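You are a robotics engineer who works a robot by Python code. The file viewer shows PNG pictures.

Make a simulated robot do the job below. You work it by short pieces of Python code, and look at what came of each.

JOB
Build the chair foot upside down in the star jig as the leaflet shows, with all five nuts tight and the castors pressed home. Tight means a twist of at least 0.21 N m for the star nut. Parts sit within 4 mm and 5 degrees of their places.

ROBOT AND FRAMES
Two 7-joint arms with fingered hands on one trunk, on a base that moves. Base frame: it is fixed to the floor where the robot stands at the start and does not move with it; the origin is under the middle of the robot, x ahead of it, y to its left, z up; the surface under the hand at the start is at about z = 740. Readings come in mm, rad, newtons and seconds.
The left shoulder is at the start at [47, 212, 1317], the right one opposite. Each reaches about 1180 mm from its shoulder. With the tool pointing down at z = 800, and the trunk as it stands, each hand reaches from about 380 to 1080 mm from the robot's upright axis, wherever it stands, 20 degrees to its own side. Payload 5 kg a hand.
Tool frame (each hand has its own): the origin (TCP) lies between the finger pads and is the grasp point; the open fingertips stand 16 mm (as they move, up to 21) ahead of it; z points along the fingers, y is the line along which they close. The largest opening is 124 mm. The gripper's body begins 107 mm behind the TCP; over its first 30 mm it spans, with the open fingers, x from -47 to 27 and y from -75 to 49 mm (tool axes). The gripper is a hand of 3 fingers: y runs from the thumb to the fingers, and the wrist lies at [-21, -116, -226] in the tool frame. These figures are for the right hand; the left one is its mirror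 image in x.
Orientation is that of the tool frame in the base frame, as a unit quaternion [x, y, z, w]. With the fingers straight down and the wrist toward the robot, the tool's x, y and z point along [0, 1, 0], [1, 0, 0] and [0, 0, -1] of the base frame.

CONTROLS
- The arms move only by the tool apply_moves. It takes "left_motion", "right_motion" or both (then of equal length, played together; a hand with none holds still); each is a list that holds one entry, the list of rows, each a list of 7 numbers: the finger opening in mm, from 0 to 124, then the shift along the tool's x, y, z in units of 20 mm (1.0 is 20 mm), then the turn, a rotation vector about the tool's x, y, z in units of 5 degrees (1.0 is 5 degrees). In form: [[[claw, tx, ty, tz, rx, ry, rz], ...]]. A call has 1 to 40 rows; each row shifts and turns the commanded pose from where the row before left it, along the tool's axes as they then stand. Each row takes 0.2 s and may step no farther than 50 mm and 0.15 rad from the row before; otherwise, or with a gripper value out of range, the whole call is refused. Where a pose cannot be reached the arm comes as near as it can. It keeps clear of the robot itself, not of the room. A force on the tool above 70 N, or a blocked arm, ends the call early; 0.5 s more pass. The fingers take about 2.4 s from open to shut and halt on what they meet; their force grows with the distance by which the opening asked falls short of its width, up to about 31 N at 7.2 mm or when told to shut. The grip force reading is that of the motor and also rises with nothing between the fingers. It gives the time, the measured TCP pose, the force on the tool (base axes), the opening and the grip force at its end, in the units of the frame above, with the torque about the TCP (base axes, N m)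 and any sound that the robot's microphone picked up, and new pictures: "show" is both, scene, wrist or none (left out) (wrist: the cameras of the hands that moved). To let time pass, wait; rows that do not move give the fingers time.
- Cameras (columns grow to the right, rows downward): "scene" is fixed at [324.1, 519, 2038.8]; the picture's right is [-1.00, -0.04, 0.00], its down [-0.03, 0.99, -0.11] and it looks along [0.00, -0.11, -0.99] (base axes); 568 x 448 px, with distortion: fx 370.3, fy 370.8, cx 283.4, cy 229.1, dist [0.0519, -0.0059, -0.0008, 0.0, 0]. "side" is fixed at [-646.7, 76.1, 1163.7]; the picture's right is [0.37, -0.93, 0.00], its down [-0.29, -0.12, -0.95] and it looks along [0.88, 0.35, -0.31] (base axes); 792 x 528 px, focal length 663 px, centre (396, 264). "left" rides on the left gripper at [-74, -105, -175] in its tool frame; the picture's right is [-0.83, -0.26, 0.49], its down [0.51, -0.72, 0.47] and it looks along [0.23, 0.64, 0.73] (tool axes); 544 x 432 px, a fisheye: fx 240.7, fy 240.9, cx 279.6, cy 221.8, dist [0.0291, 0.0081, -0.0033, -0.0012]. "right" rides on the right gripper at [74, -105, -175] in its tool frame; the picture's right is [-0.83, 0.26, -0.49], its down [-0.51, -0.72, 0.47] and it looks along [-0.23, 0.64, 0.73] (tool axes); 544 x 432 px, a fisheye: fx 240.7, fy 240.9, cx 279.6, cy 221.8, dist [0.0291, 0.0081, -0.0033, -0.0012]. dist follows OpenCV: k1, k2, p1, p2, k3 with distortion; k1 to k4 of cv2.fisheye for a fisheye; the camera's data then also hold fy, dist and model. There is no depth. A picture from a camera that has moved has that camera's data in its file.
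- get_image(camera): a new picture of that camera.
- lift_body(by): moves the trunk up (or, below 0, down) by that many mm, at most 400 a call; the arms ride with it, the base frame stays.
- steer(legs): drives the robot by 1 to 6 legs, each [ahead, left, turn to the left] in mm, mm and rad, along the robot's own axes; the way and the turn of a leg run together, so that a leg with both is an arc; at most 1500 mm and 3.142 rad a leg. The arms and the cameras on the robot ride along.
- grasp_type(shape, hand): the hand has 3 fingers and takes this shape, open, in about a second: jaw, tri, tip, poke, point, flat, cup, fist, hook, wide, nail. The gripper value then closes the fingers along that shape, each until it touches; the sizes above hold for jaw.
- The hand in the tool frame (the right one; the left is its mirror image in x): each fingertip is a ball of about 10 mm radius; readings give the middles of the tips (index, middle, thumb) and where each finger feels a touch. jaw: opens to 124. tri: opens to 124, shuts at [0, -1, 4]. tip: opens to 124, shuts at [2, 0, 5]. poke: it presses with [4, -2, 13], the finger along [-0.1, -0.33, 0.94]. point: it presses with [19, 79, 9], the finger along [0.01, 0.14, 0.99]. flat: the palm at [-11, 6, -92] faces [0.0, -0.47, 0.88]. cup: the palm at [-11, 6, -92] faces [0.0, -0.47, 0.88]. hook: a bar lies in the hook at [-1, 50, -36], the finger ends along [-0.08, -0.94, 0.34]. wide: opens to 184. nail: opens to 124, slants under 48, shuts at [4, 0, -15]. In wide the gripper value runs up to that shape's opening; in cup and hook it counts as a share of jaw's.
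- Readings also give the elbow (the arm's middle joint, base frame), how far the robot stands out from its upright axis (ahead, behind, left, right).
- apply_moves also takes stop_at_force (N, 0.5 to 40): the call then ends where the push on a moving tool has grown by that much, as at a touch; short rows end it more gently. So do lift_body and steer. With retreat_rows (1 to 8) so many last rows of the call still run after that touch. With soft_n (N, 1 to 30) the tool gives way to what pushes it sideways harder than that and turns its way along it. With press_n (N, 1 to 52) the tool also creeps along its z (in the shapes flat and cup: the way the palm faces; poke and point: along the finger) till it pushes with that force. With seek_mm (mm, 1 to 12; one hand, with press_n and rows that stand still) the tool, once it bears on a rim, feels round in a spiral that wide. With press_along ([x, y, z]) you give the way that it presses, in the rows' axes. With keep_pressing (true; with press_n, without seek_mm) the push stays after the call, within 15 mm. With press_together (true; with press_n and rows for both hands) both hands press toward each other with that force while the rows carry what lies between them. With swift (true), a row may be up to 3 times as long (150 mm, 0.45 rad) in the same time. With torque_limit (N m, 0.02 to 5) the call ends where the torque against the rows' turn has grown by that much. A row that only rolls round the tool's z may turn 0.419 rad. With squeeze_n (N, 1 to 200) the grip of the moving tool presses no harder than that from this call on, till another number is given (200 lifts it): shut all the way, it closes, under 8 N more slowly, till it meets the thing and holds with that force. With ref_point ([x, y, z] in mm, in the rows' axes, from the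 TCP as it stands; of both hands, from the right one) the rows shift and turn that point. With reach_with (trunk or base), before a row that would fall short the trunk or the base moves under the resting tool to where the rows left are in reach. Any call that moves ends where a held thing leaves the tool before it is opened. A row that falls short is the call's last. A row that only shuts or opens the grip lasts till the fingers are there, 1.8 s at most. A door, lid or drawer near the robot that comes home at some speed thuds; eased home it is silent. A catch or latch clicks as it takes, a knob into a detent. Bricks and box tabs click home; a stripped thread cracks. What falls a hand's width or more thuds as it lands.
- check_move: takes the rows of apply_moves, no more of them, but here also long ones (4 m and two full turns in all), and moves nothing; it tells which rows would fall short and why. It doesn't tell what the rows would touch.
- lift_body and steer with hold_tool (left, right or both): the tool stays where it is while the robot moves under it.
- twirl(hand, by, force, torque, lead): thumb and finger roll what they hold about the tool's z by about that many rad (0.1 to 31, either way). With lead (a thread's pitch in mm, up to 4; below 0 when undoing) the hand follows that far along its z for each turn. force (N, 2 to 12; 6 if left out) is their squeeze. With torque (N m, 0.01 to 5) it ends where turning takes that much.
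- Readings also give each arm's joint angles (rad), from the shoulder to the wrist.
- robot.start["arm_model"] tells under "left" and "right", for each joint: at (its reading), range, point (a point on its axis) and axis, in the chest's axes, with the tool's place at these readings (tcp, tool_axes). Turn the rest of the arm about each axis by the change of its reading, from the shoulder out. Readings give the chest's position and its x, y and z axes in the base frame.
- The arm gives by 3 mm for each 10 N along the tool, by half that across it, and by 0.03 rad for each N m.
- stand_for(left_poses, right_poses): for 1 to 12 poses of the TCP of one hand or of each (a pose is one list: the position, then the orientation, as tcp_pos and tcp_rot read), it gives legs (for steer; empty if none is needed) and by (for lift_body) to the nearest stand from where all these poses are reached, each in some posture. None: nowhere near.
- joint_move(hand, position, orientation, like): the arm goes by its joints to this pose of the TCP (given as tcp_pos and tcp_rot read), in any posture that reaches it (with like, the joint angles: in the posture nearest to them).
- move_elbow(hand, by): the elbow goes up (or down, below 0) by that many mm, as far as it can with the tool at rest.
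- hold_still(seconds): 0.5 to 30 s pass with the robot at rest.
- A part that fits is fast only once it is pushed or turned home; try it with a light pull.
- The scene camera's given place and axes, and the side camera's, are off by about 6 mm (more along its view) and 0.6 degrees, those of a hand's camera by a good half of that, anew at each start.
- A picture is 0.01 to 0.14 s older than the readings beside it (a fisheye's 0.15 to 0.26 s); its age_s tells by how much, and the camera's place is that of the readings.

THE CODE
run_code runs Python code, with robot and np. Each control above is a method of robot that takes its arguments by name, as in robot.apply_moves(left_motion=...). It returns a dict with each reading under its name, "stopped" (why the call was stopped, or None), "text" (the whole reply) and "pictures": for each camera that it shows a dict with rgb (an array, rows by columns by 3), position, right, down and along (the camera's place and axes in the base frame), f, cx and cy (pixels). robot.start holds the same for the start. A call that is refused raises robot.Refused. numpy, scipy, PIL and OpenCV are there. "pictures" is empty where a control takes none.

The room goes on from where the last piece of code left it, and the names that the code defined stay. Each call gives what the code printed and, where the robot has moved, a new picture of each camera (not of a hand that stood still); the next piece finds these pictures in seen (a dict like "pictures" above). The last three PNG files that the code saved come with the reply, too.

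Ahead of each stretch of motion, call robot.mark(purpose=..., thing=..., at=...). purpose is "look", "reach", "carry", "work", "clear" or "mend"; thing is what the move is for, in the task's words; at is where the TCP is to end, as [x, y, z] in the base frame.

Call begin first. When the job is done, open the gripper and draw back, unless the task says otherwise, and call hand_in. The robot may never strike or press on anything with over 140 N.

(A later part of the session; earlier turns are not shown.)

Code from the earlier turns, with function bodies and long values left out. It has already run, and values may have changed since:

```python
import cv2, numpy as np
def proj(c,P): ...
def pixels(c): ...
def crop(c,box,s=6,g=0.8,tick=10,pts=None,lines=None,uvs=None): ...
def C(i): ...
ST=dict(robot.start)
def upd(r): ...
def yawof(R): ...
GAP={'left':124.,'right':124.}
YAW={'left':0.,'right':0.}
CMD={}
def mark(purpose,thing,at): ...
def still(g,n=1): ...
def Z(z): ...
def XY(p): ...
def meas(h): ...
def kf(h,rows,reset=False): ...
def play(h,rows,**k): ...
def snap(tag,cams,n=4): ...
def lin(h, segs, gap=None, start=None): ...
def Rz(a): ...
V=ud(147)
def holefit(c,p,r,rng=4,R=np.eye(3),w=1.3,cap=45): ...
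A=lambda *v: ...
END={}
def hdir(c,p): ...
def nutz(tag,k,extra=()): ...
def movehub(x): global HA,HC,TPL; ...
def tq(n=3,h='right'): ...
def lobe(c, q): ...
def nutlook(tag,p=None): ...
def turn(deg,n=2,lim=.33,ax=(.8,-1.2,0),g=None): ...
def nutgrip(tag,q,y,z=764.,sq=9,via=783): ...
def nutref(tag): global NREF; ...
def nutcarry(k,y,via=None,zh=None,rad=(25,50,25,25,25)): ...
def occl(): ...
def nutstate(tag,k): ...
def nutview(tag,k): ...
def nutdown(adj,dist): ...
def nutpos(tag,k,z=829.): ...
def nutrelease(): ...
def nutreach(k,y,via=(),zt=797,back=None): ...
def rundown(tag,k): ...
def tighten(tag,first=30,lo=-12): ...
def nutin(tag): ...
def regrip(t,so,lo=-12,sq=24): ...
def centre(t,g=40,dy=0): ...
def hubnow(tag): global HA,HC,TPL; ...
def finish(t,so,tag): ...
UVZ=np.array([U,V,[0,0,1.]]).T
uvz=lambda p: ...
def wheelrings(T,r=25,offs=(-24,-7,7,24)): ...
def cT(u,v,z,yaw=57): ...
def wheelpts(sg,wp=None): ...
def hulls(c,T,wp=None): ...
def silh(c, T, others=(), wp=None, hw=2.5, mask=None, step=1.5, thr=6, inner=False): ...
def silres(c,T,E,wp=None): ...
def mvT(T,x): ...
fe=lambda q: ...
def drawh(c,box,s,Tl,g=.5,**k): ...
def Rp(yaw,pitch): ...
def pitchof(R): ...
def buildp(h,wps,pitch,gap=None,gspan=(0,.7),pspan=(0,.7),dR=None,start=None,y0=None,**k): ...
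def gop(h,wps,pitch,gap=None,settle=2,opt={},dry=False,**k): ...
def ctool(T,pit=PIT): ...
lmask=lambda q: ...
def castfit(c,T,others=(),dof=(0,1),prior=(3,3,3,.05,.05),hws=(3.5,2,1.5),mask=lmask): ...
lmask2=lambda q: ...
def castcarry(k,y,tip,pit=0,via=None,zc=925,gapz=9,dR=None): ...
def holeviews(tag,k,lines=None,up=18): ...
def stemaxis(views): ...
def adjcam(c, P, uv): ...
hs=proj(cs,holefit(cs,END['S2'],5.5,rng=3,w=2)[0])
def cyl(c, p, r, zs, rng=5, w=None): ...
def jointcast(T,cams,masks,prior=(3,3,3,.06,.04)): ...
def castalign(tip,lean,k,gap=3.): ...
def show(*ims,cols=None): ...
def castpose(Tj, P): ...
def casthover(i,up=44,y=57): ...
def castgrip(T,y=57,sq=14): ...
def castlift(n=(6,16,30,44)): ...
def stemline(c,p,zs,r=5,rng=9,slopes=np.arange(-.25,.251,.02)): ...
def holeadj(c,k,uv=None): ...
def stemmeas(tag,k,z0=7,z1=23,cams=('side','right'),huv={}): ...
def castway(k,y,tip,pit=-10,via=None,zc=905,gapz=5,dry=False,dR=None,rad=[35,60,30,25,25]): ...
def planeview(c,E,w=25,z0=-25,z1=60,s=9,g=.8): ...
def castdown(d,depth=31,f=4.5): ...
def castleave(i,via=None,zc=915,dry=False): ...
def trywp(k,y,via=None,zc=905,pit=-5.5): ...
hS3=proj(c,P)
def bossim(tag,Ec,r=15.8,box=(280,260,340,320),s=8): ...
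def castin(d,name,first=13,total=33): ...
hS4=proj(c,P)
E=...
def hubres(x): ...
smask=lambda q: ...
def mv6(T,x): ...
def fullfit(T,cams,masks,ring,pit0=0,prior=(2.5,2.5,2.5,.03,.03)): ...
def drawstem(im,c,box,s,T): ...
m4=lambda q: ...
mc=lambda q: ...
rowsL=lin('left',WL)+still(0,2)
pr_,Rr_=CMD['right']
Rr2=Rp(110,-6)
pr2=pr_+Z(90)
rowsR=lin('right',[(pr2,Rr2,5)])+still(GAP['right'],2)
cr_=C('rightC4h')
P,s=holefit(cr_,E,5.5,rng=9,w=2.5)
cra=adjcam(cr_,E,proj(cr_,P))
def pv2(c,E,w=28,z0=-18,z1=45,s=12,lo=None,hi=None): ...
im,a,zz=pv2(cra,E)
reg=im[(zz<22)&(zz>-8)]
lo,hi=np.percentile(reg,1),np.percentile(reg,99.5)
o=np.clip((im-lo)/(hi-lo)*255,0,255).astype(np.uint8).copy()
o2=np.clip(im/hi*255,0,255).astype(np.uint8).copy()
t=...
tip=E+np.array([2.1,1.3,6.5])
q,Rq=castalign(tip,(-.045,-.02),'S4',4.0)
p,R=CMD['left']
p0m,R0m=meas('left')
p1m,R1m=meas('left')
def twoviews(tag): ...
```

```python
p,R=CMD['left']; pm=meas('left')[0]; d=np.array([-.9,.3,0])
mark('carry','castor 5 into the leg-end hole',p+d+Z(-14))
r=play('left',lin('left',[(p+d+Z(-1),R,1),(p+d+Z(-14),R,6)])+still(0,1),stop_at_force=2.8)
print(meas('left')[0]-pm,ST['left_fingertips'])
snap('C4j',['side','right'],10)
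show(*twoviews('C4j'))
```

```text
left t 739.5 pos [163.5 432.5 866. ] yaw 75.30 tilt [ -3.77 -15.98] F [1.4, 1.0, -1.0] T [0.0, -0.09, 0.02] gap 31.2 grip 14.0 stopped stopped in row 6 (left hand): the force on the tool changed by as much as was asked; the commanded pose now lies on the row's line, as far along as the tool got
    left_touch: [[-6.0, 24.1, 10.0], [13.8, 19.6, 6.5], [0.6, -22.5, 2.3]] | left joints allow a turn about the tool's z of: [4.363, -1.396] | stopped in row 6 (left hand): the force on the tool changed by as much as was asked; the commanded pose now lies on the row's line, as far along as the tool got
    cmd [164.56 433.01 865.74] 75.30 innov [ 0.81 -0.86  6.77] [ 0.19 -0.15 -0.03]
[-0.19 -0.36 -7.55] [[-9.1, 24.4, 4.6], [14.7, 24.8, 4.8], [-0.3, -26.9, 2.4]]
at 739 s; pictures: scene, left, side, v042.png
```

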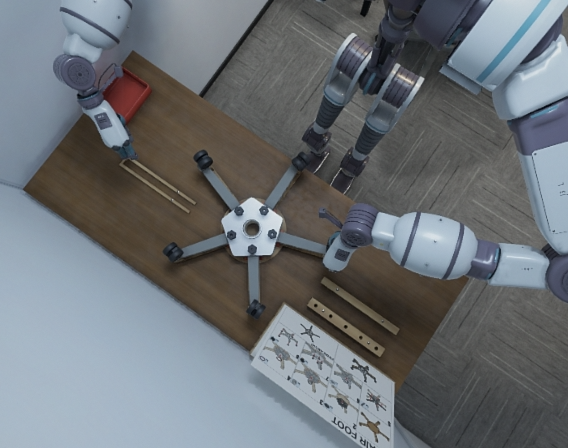

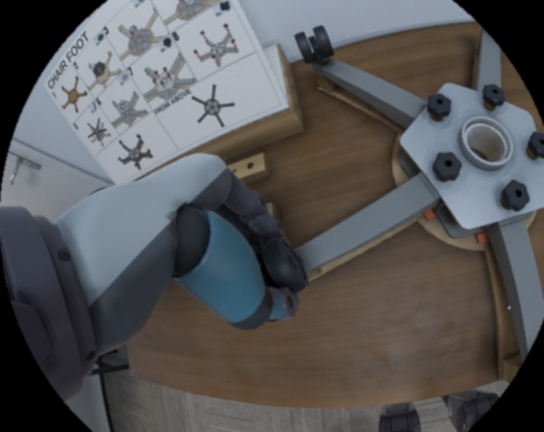

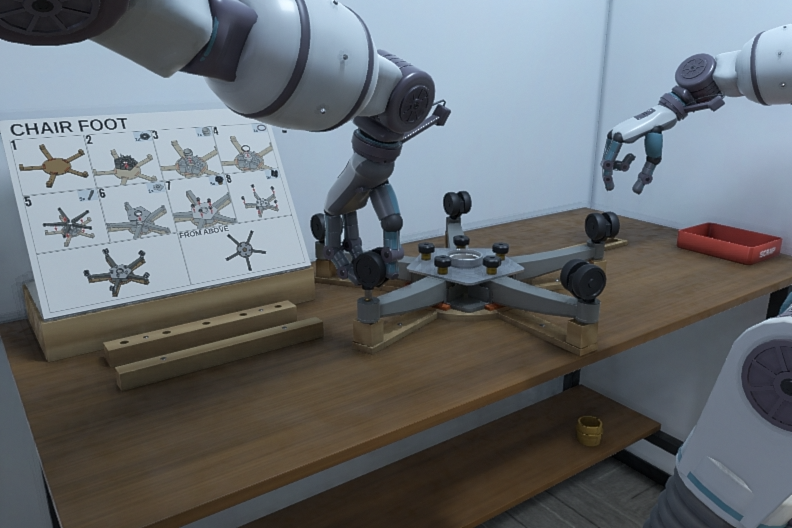

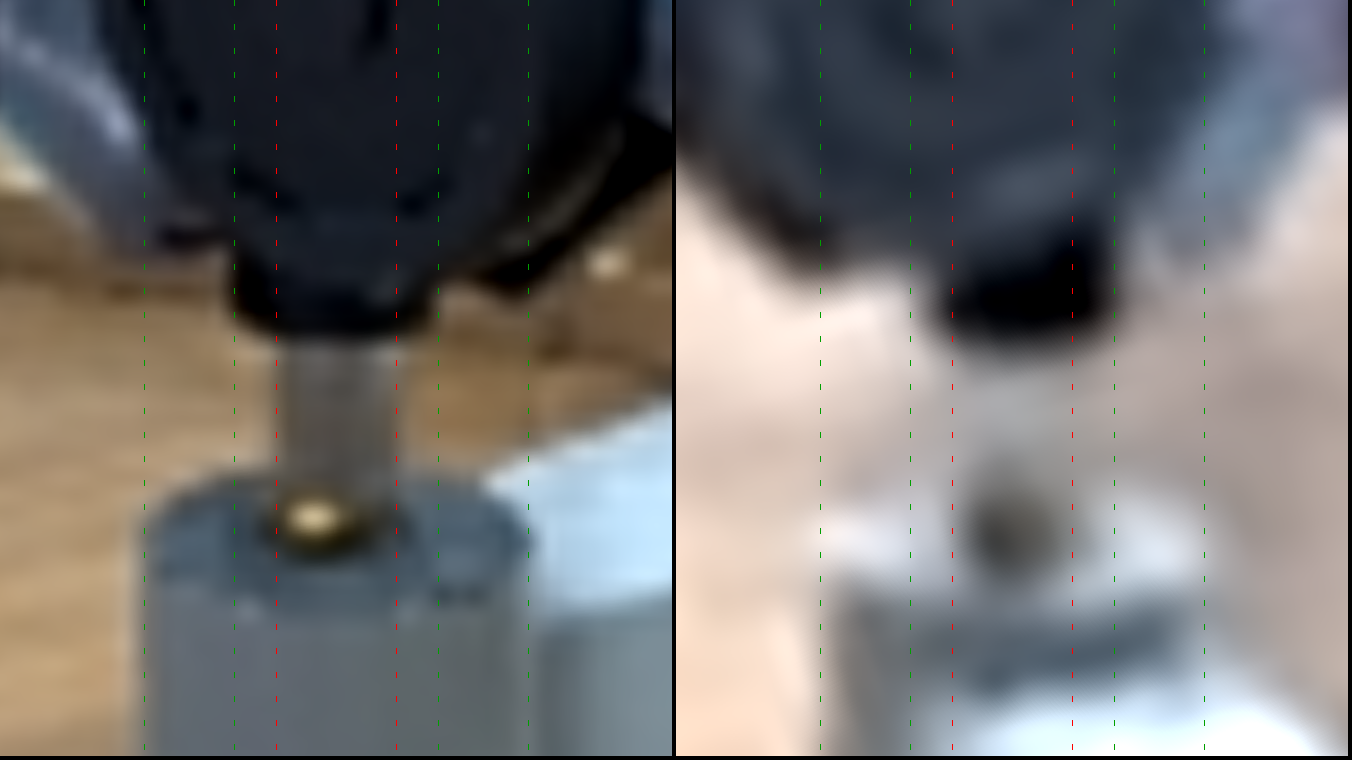

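```python
p,R=CMD['left']; pm=meas('left')[0]; d=np.array([.3,.3,0])
mark('carry','castor 5 into the leg-end hole',p+d+Z(-11))
r=play('left',lin('left',[(p+d+Z(-2),R,1),(p+d+Z(-11),R,4)])+still(0,1),stop_at_force=4.5)
print(meas('left')[0]-pm,ST['left_fingertips'])
snap('C4k',['side','right'],6)
show(*twoviews('C4k'))
```

```text
left t 741.1 pos [164.2 433.1 854.4] yaw 75.16 tilt [ -3.7  -16.21] F [2.1, 1.5, 0.3] T [0.09, -0.12, -0.04] gap 31.2 grip 13.8 stopped None
    left_touch: [[-5.2, 23.7, 9.9], [13.4, 19.4, 5.3], [-0.1, -23.3, 1.8]] | left joints allow a turn about the tool's z of: [4.363, -1.396]
    cmd [164.52 433.35 854.62] 75.16 innov [-0.79  0.1  -0.28] [-0.   -0.15 -0.03]
[ -0.17   0.63 -11.19] [[-9.1, 24.4, 4.6], [14.7, 24.8, 4.8], [-0.3, -26.9, 2.4]]
at 741 s; pictures: scene, left, side, v043.png
```

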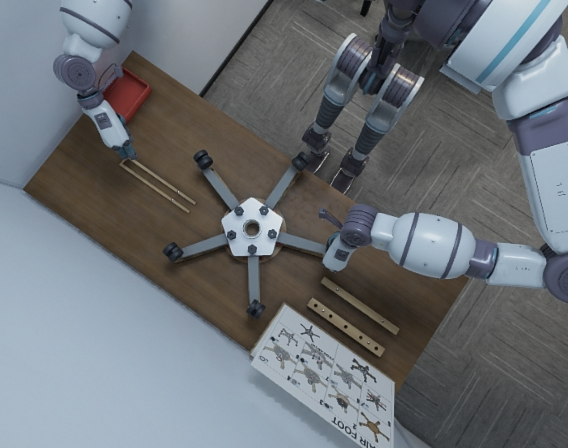

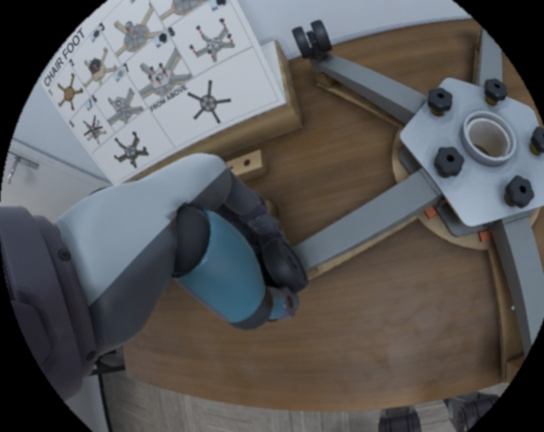

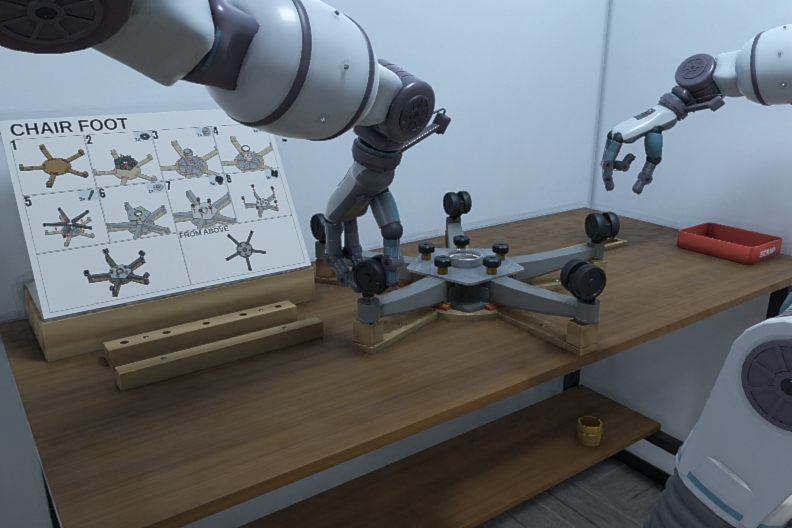

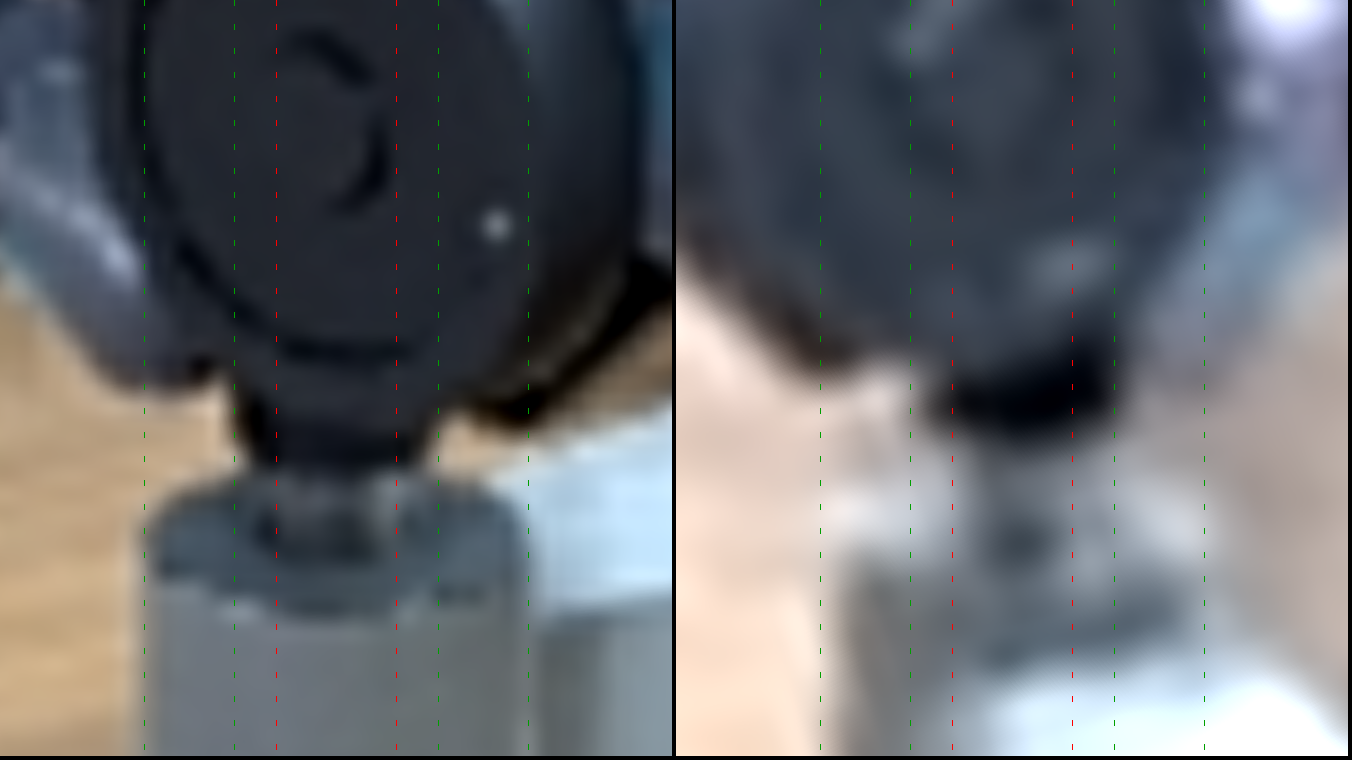

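```python
p,R=CMD['left']; pm=meas('left')[0]; d=np.array([.4,.3,0])
mark('work','castor 5, press home',p+d+Z(-8))
r=play('left',lin('left',[(p+d+Z(-14),R,5)])+still(0,1),stop_at_force=9)
print(meas('left')[0]-pm,'snap' in r['text'])
snap('C4l',['side','right'],6)
show(*twoviews('C4l'))
```

```text
left t 742.8 pos [165.3 434.5 846.2] yaw 75.32 tilt [ -3.74 -15.75] F [-0.6, -2.6, -0.4] T [0.0, -0.04, -0.09] gap 32.2 grip 13.9 stopped stopped in row 6 (left hand): the force on the tool changed by as much as was asked; the commanded pose now lies on the row's line, as far along as the tool got
    left_touch: [[-5.0, 23.4, 11.2], [12.9, 19.4, 7.5], [0.4, -24.5, 2.3]] | left joints allow a turn about the tool's z of: [4.363, -1.396] | heard: snap | stopped in row 6 (left hand): the force on the tool changed by as much as was asked; the commanded pose now lies on the row's line, as far along as the tool got
    cmd [165.14 435.14 846.18] 75.32 innov [0.21 1.49 5.56] [ 0.34 -0.07  0.07]
[ 0.66  1.12 -8.49] True
at 743 s; pictures: scene, left, side, v044.png
```

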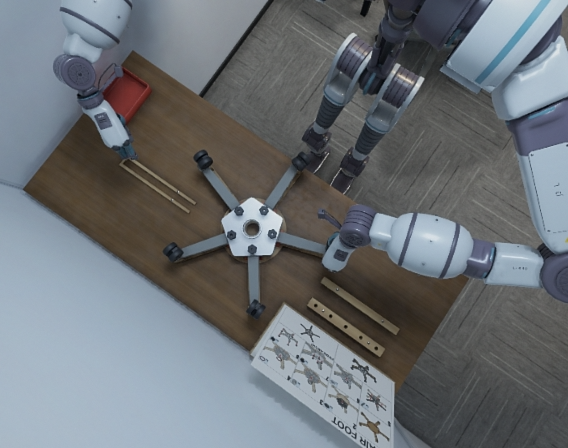

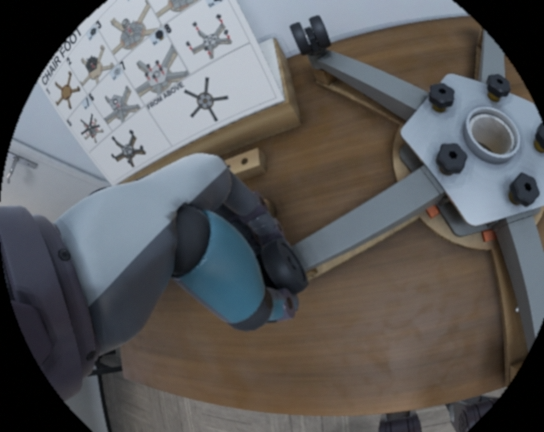

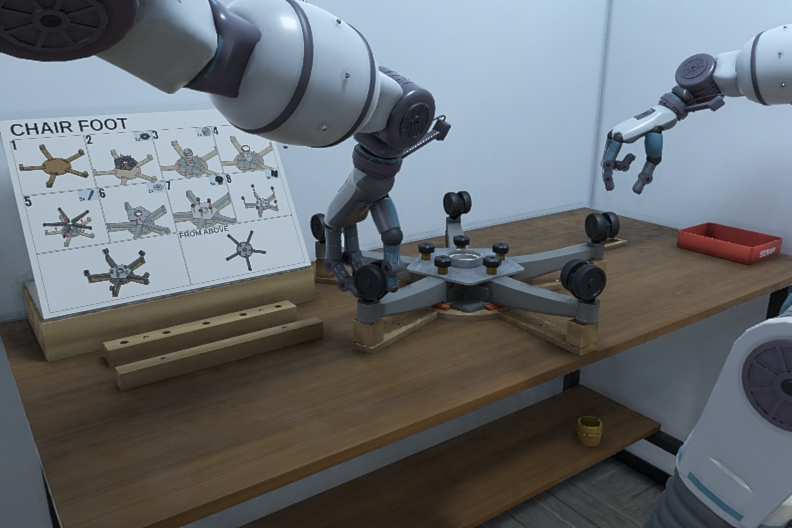

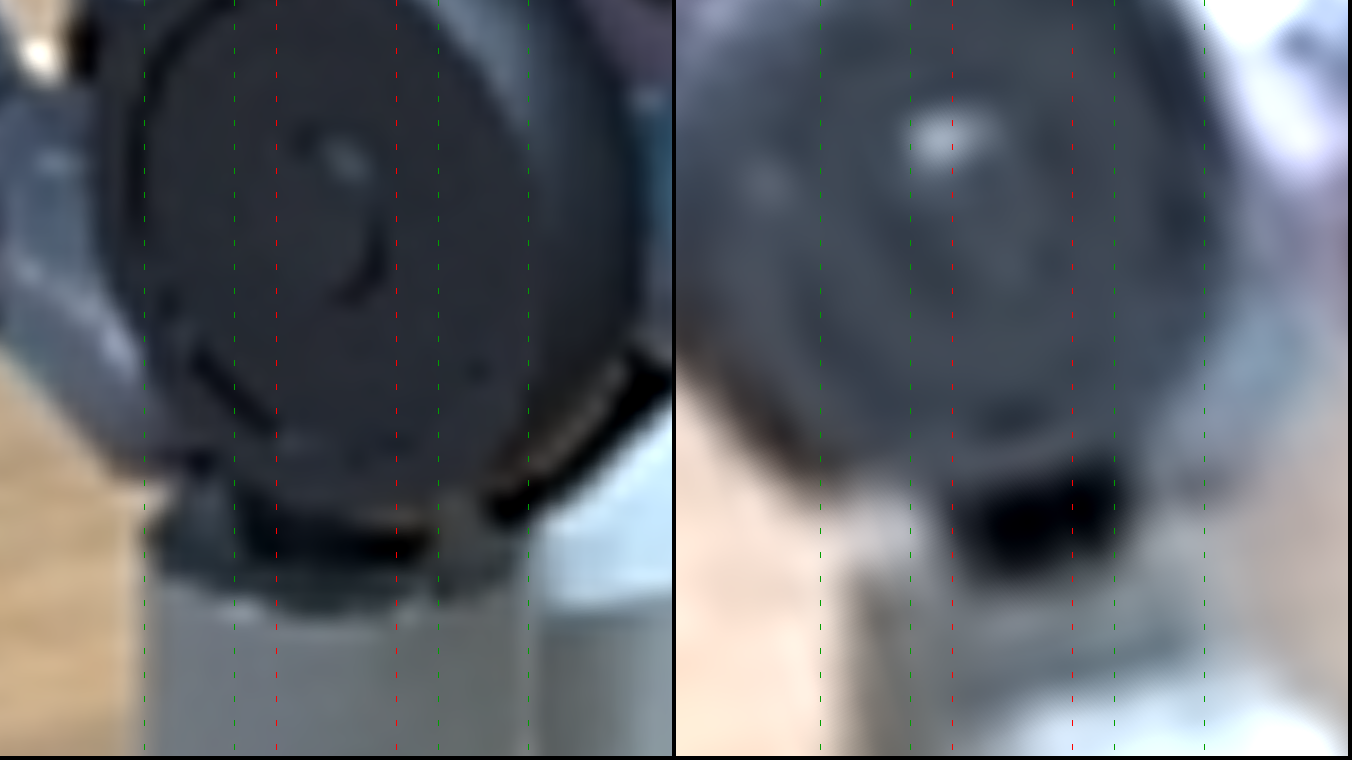

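```python
p,R=CMD['left']; y0=yawof(R); YAW['left']=y0
mark('clear','castor 5, let go and draw back',UVZ@[450,290,965])
r=play('left',still(62,1))
top=p-R[:,2]*52; w=[(top,y0),(XY(top)+V*25+Z(935),y0),(UVZ@[450,290,965],72)]
r=gop('left',w,0,70,acc=11,rad=[15,40,25],pspan=(.35,.9))
snap('F',['side','scene','left','right'],8)
hubnow('F')
```

```text
left t 744.4 pos [165.3 434.9 846.3] yaw 75.32 tilt [ -3.74 -15.75] F [-0.1, 0.5, 0.0] T [0.0, 0.01, -0.06] gap 61.7 grip 0.0 stopped None
    left_mean force: [0.19, -0.71, 0.44] | right_mean force: [0.08, -0.12, 0.07] | left joints allow a turn about the tool's z of: [4.363, -1.396]
    cmd [165.44 434.92 846.26] 75.32 innov [ 0.51 -0.38  0.14] [ 0.09 -0.05 -0.03]
left t 747.1 pos [  0.5 536.3 966.4] yaw 72.17 tilt [0. 0.] F [0.2, -0.7, -0.6] T [0.03, -0.05, 0.03] gap 68.8 grip 0.0 stopped None
    left_mean force: [-0.1, 0.12, 0.29] | right_mean force: [-0.31, 0.14, 0.54] | left joints allow a turn about the tool's z of: [4.189, -1.571]
    cmd [  1.47 535.63 965.45] 72.17 innov [-0.88  1.    1.14] [ 0.01 -0.01  0.24]
hub shift [-1.47 -1.37 -0.27] 14 0.11160915838422626
change [ 0.16 -0.02 -0.14]
[428.63 379.64   0.  ] 21.331200641975446
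at 747 s; pictures: scene, left, side
```

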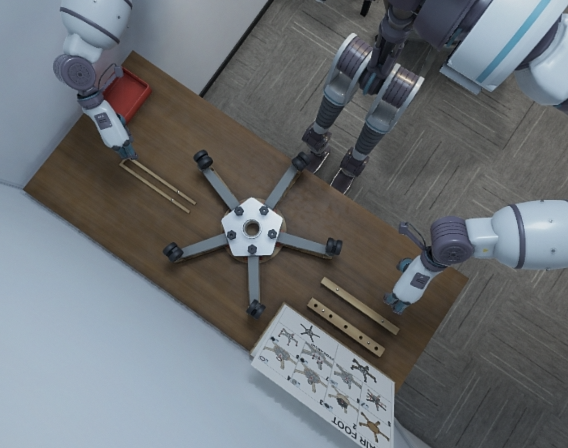

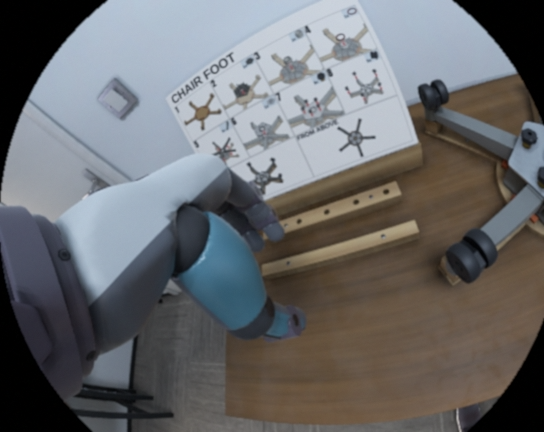

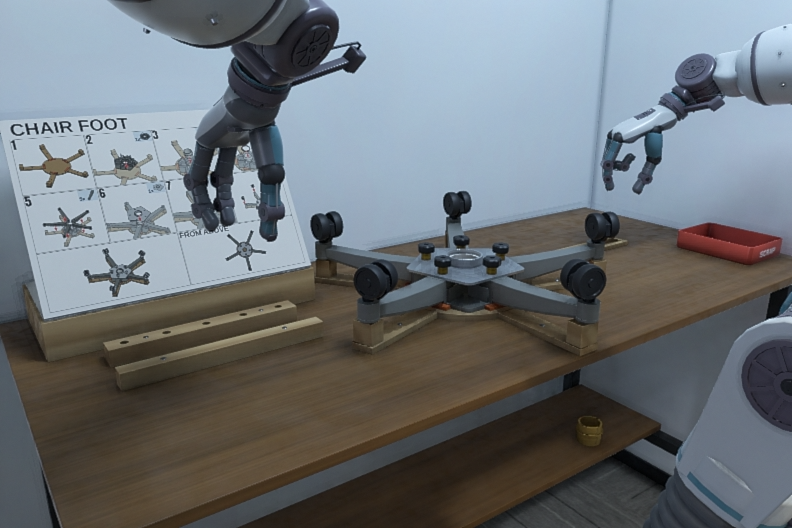

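```python
c=C('sideF'); yaws={'S2':34.5,'S1':45,'S0':57,'S3':-45,'S4':76}; ims=[]
for k in ('S0','S1','S2','S3','S4'):
    R_=Rz(yaws[k])@np.eye(3); T=(END[k]+Z(32)-R_@np.array([14,0,0]),R_)
    ca=adjcam(c,END[k],{'S0':(323.3,241.7),'S1':(452.85,217.1),'S2':hs,'S3':hS3,'S4':hS4}[k])
    Tf=castfit(ca,T,(),dof=(0,1,2,3,4),prior=(1.5,1.5,3,.06,.06),hws=(2,1.5),mask=None)
    print(k,'axle above boss %.1f'%(Tf[0][2]-END[k][2]))
    u,v=np.round(proj(ca,T[0]+Z(-6))); ims.append(drawh(ca,(u-26,v-26,u+26,v+26),6,[T],g=.6))
show(*ims)
```

```text
castor fit n 60 med 0.12 shift uvz [ 0.67 -0.24  3.21] [-0.03 -1.87]
S0 axle above boss 35.2
castor fit n 50 med 0.10 shift uvz [ 0.11 -1.11  2.8 ] [ 0.   -1.15]
S1 axle above boss 34.8
castor fit n 60 med 0.11 shift uvz [-0.8  -0.86  3.5 ] [-0.66  3.4 ]
S2 axle above boss 35.5
castor fit n 67 med 0.11 shift uvz [-0.64  1.77  4.03] [-0.87 -1.37]
S3 axle above boss 36.0
castor fit n 68 med 0.14 shift uvz [-0.14 -0.12  3.76] [-1.25  1.95]
S4 axle above boss 35.8
at 747 s; pictures: v045.png
```

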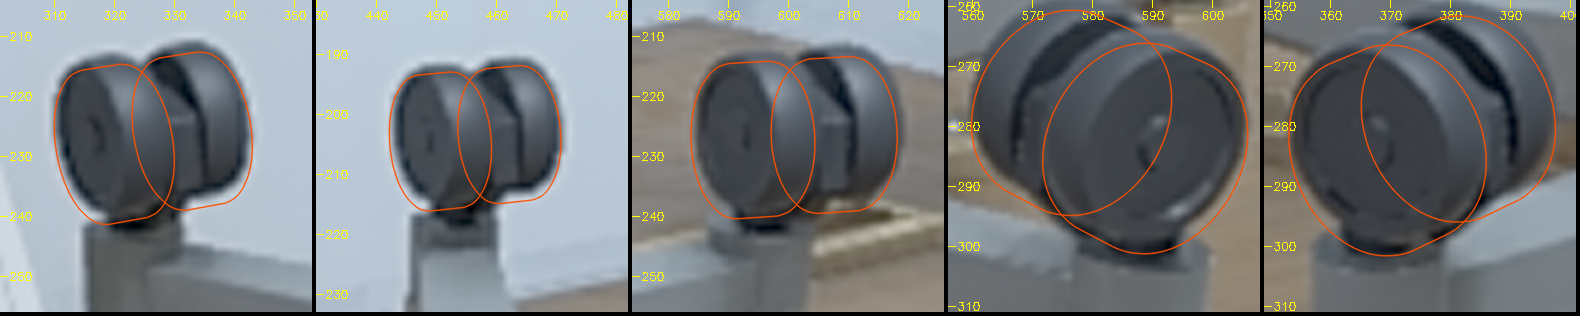

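```python
show(crop(C('sideF'),(395,222,535,327),6,g=.65),crop(C('rightF'),(125,50,255,155),6,g=.75))
```

```text
at 747 s; pictures: v046.png
```

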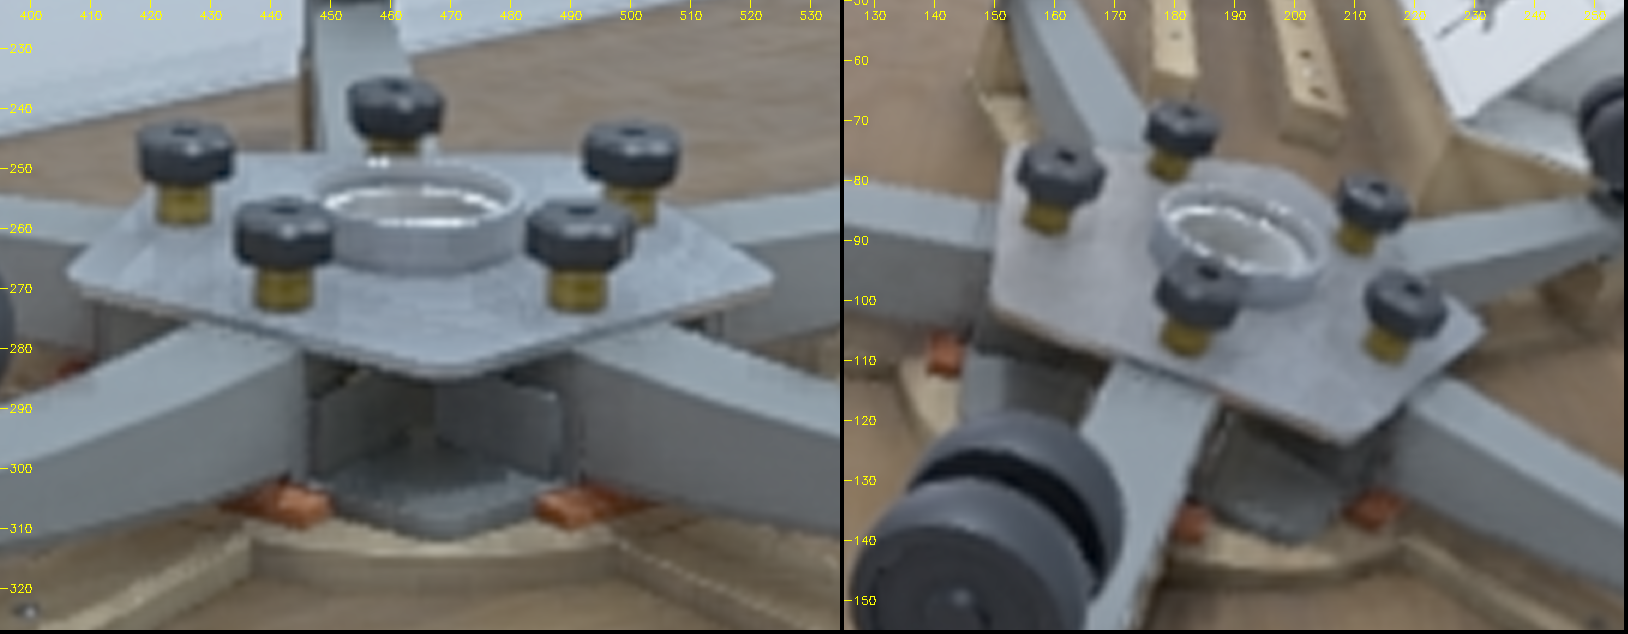

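Request:
hand_in()

```text
Handed in.
```

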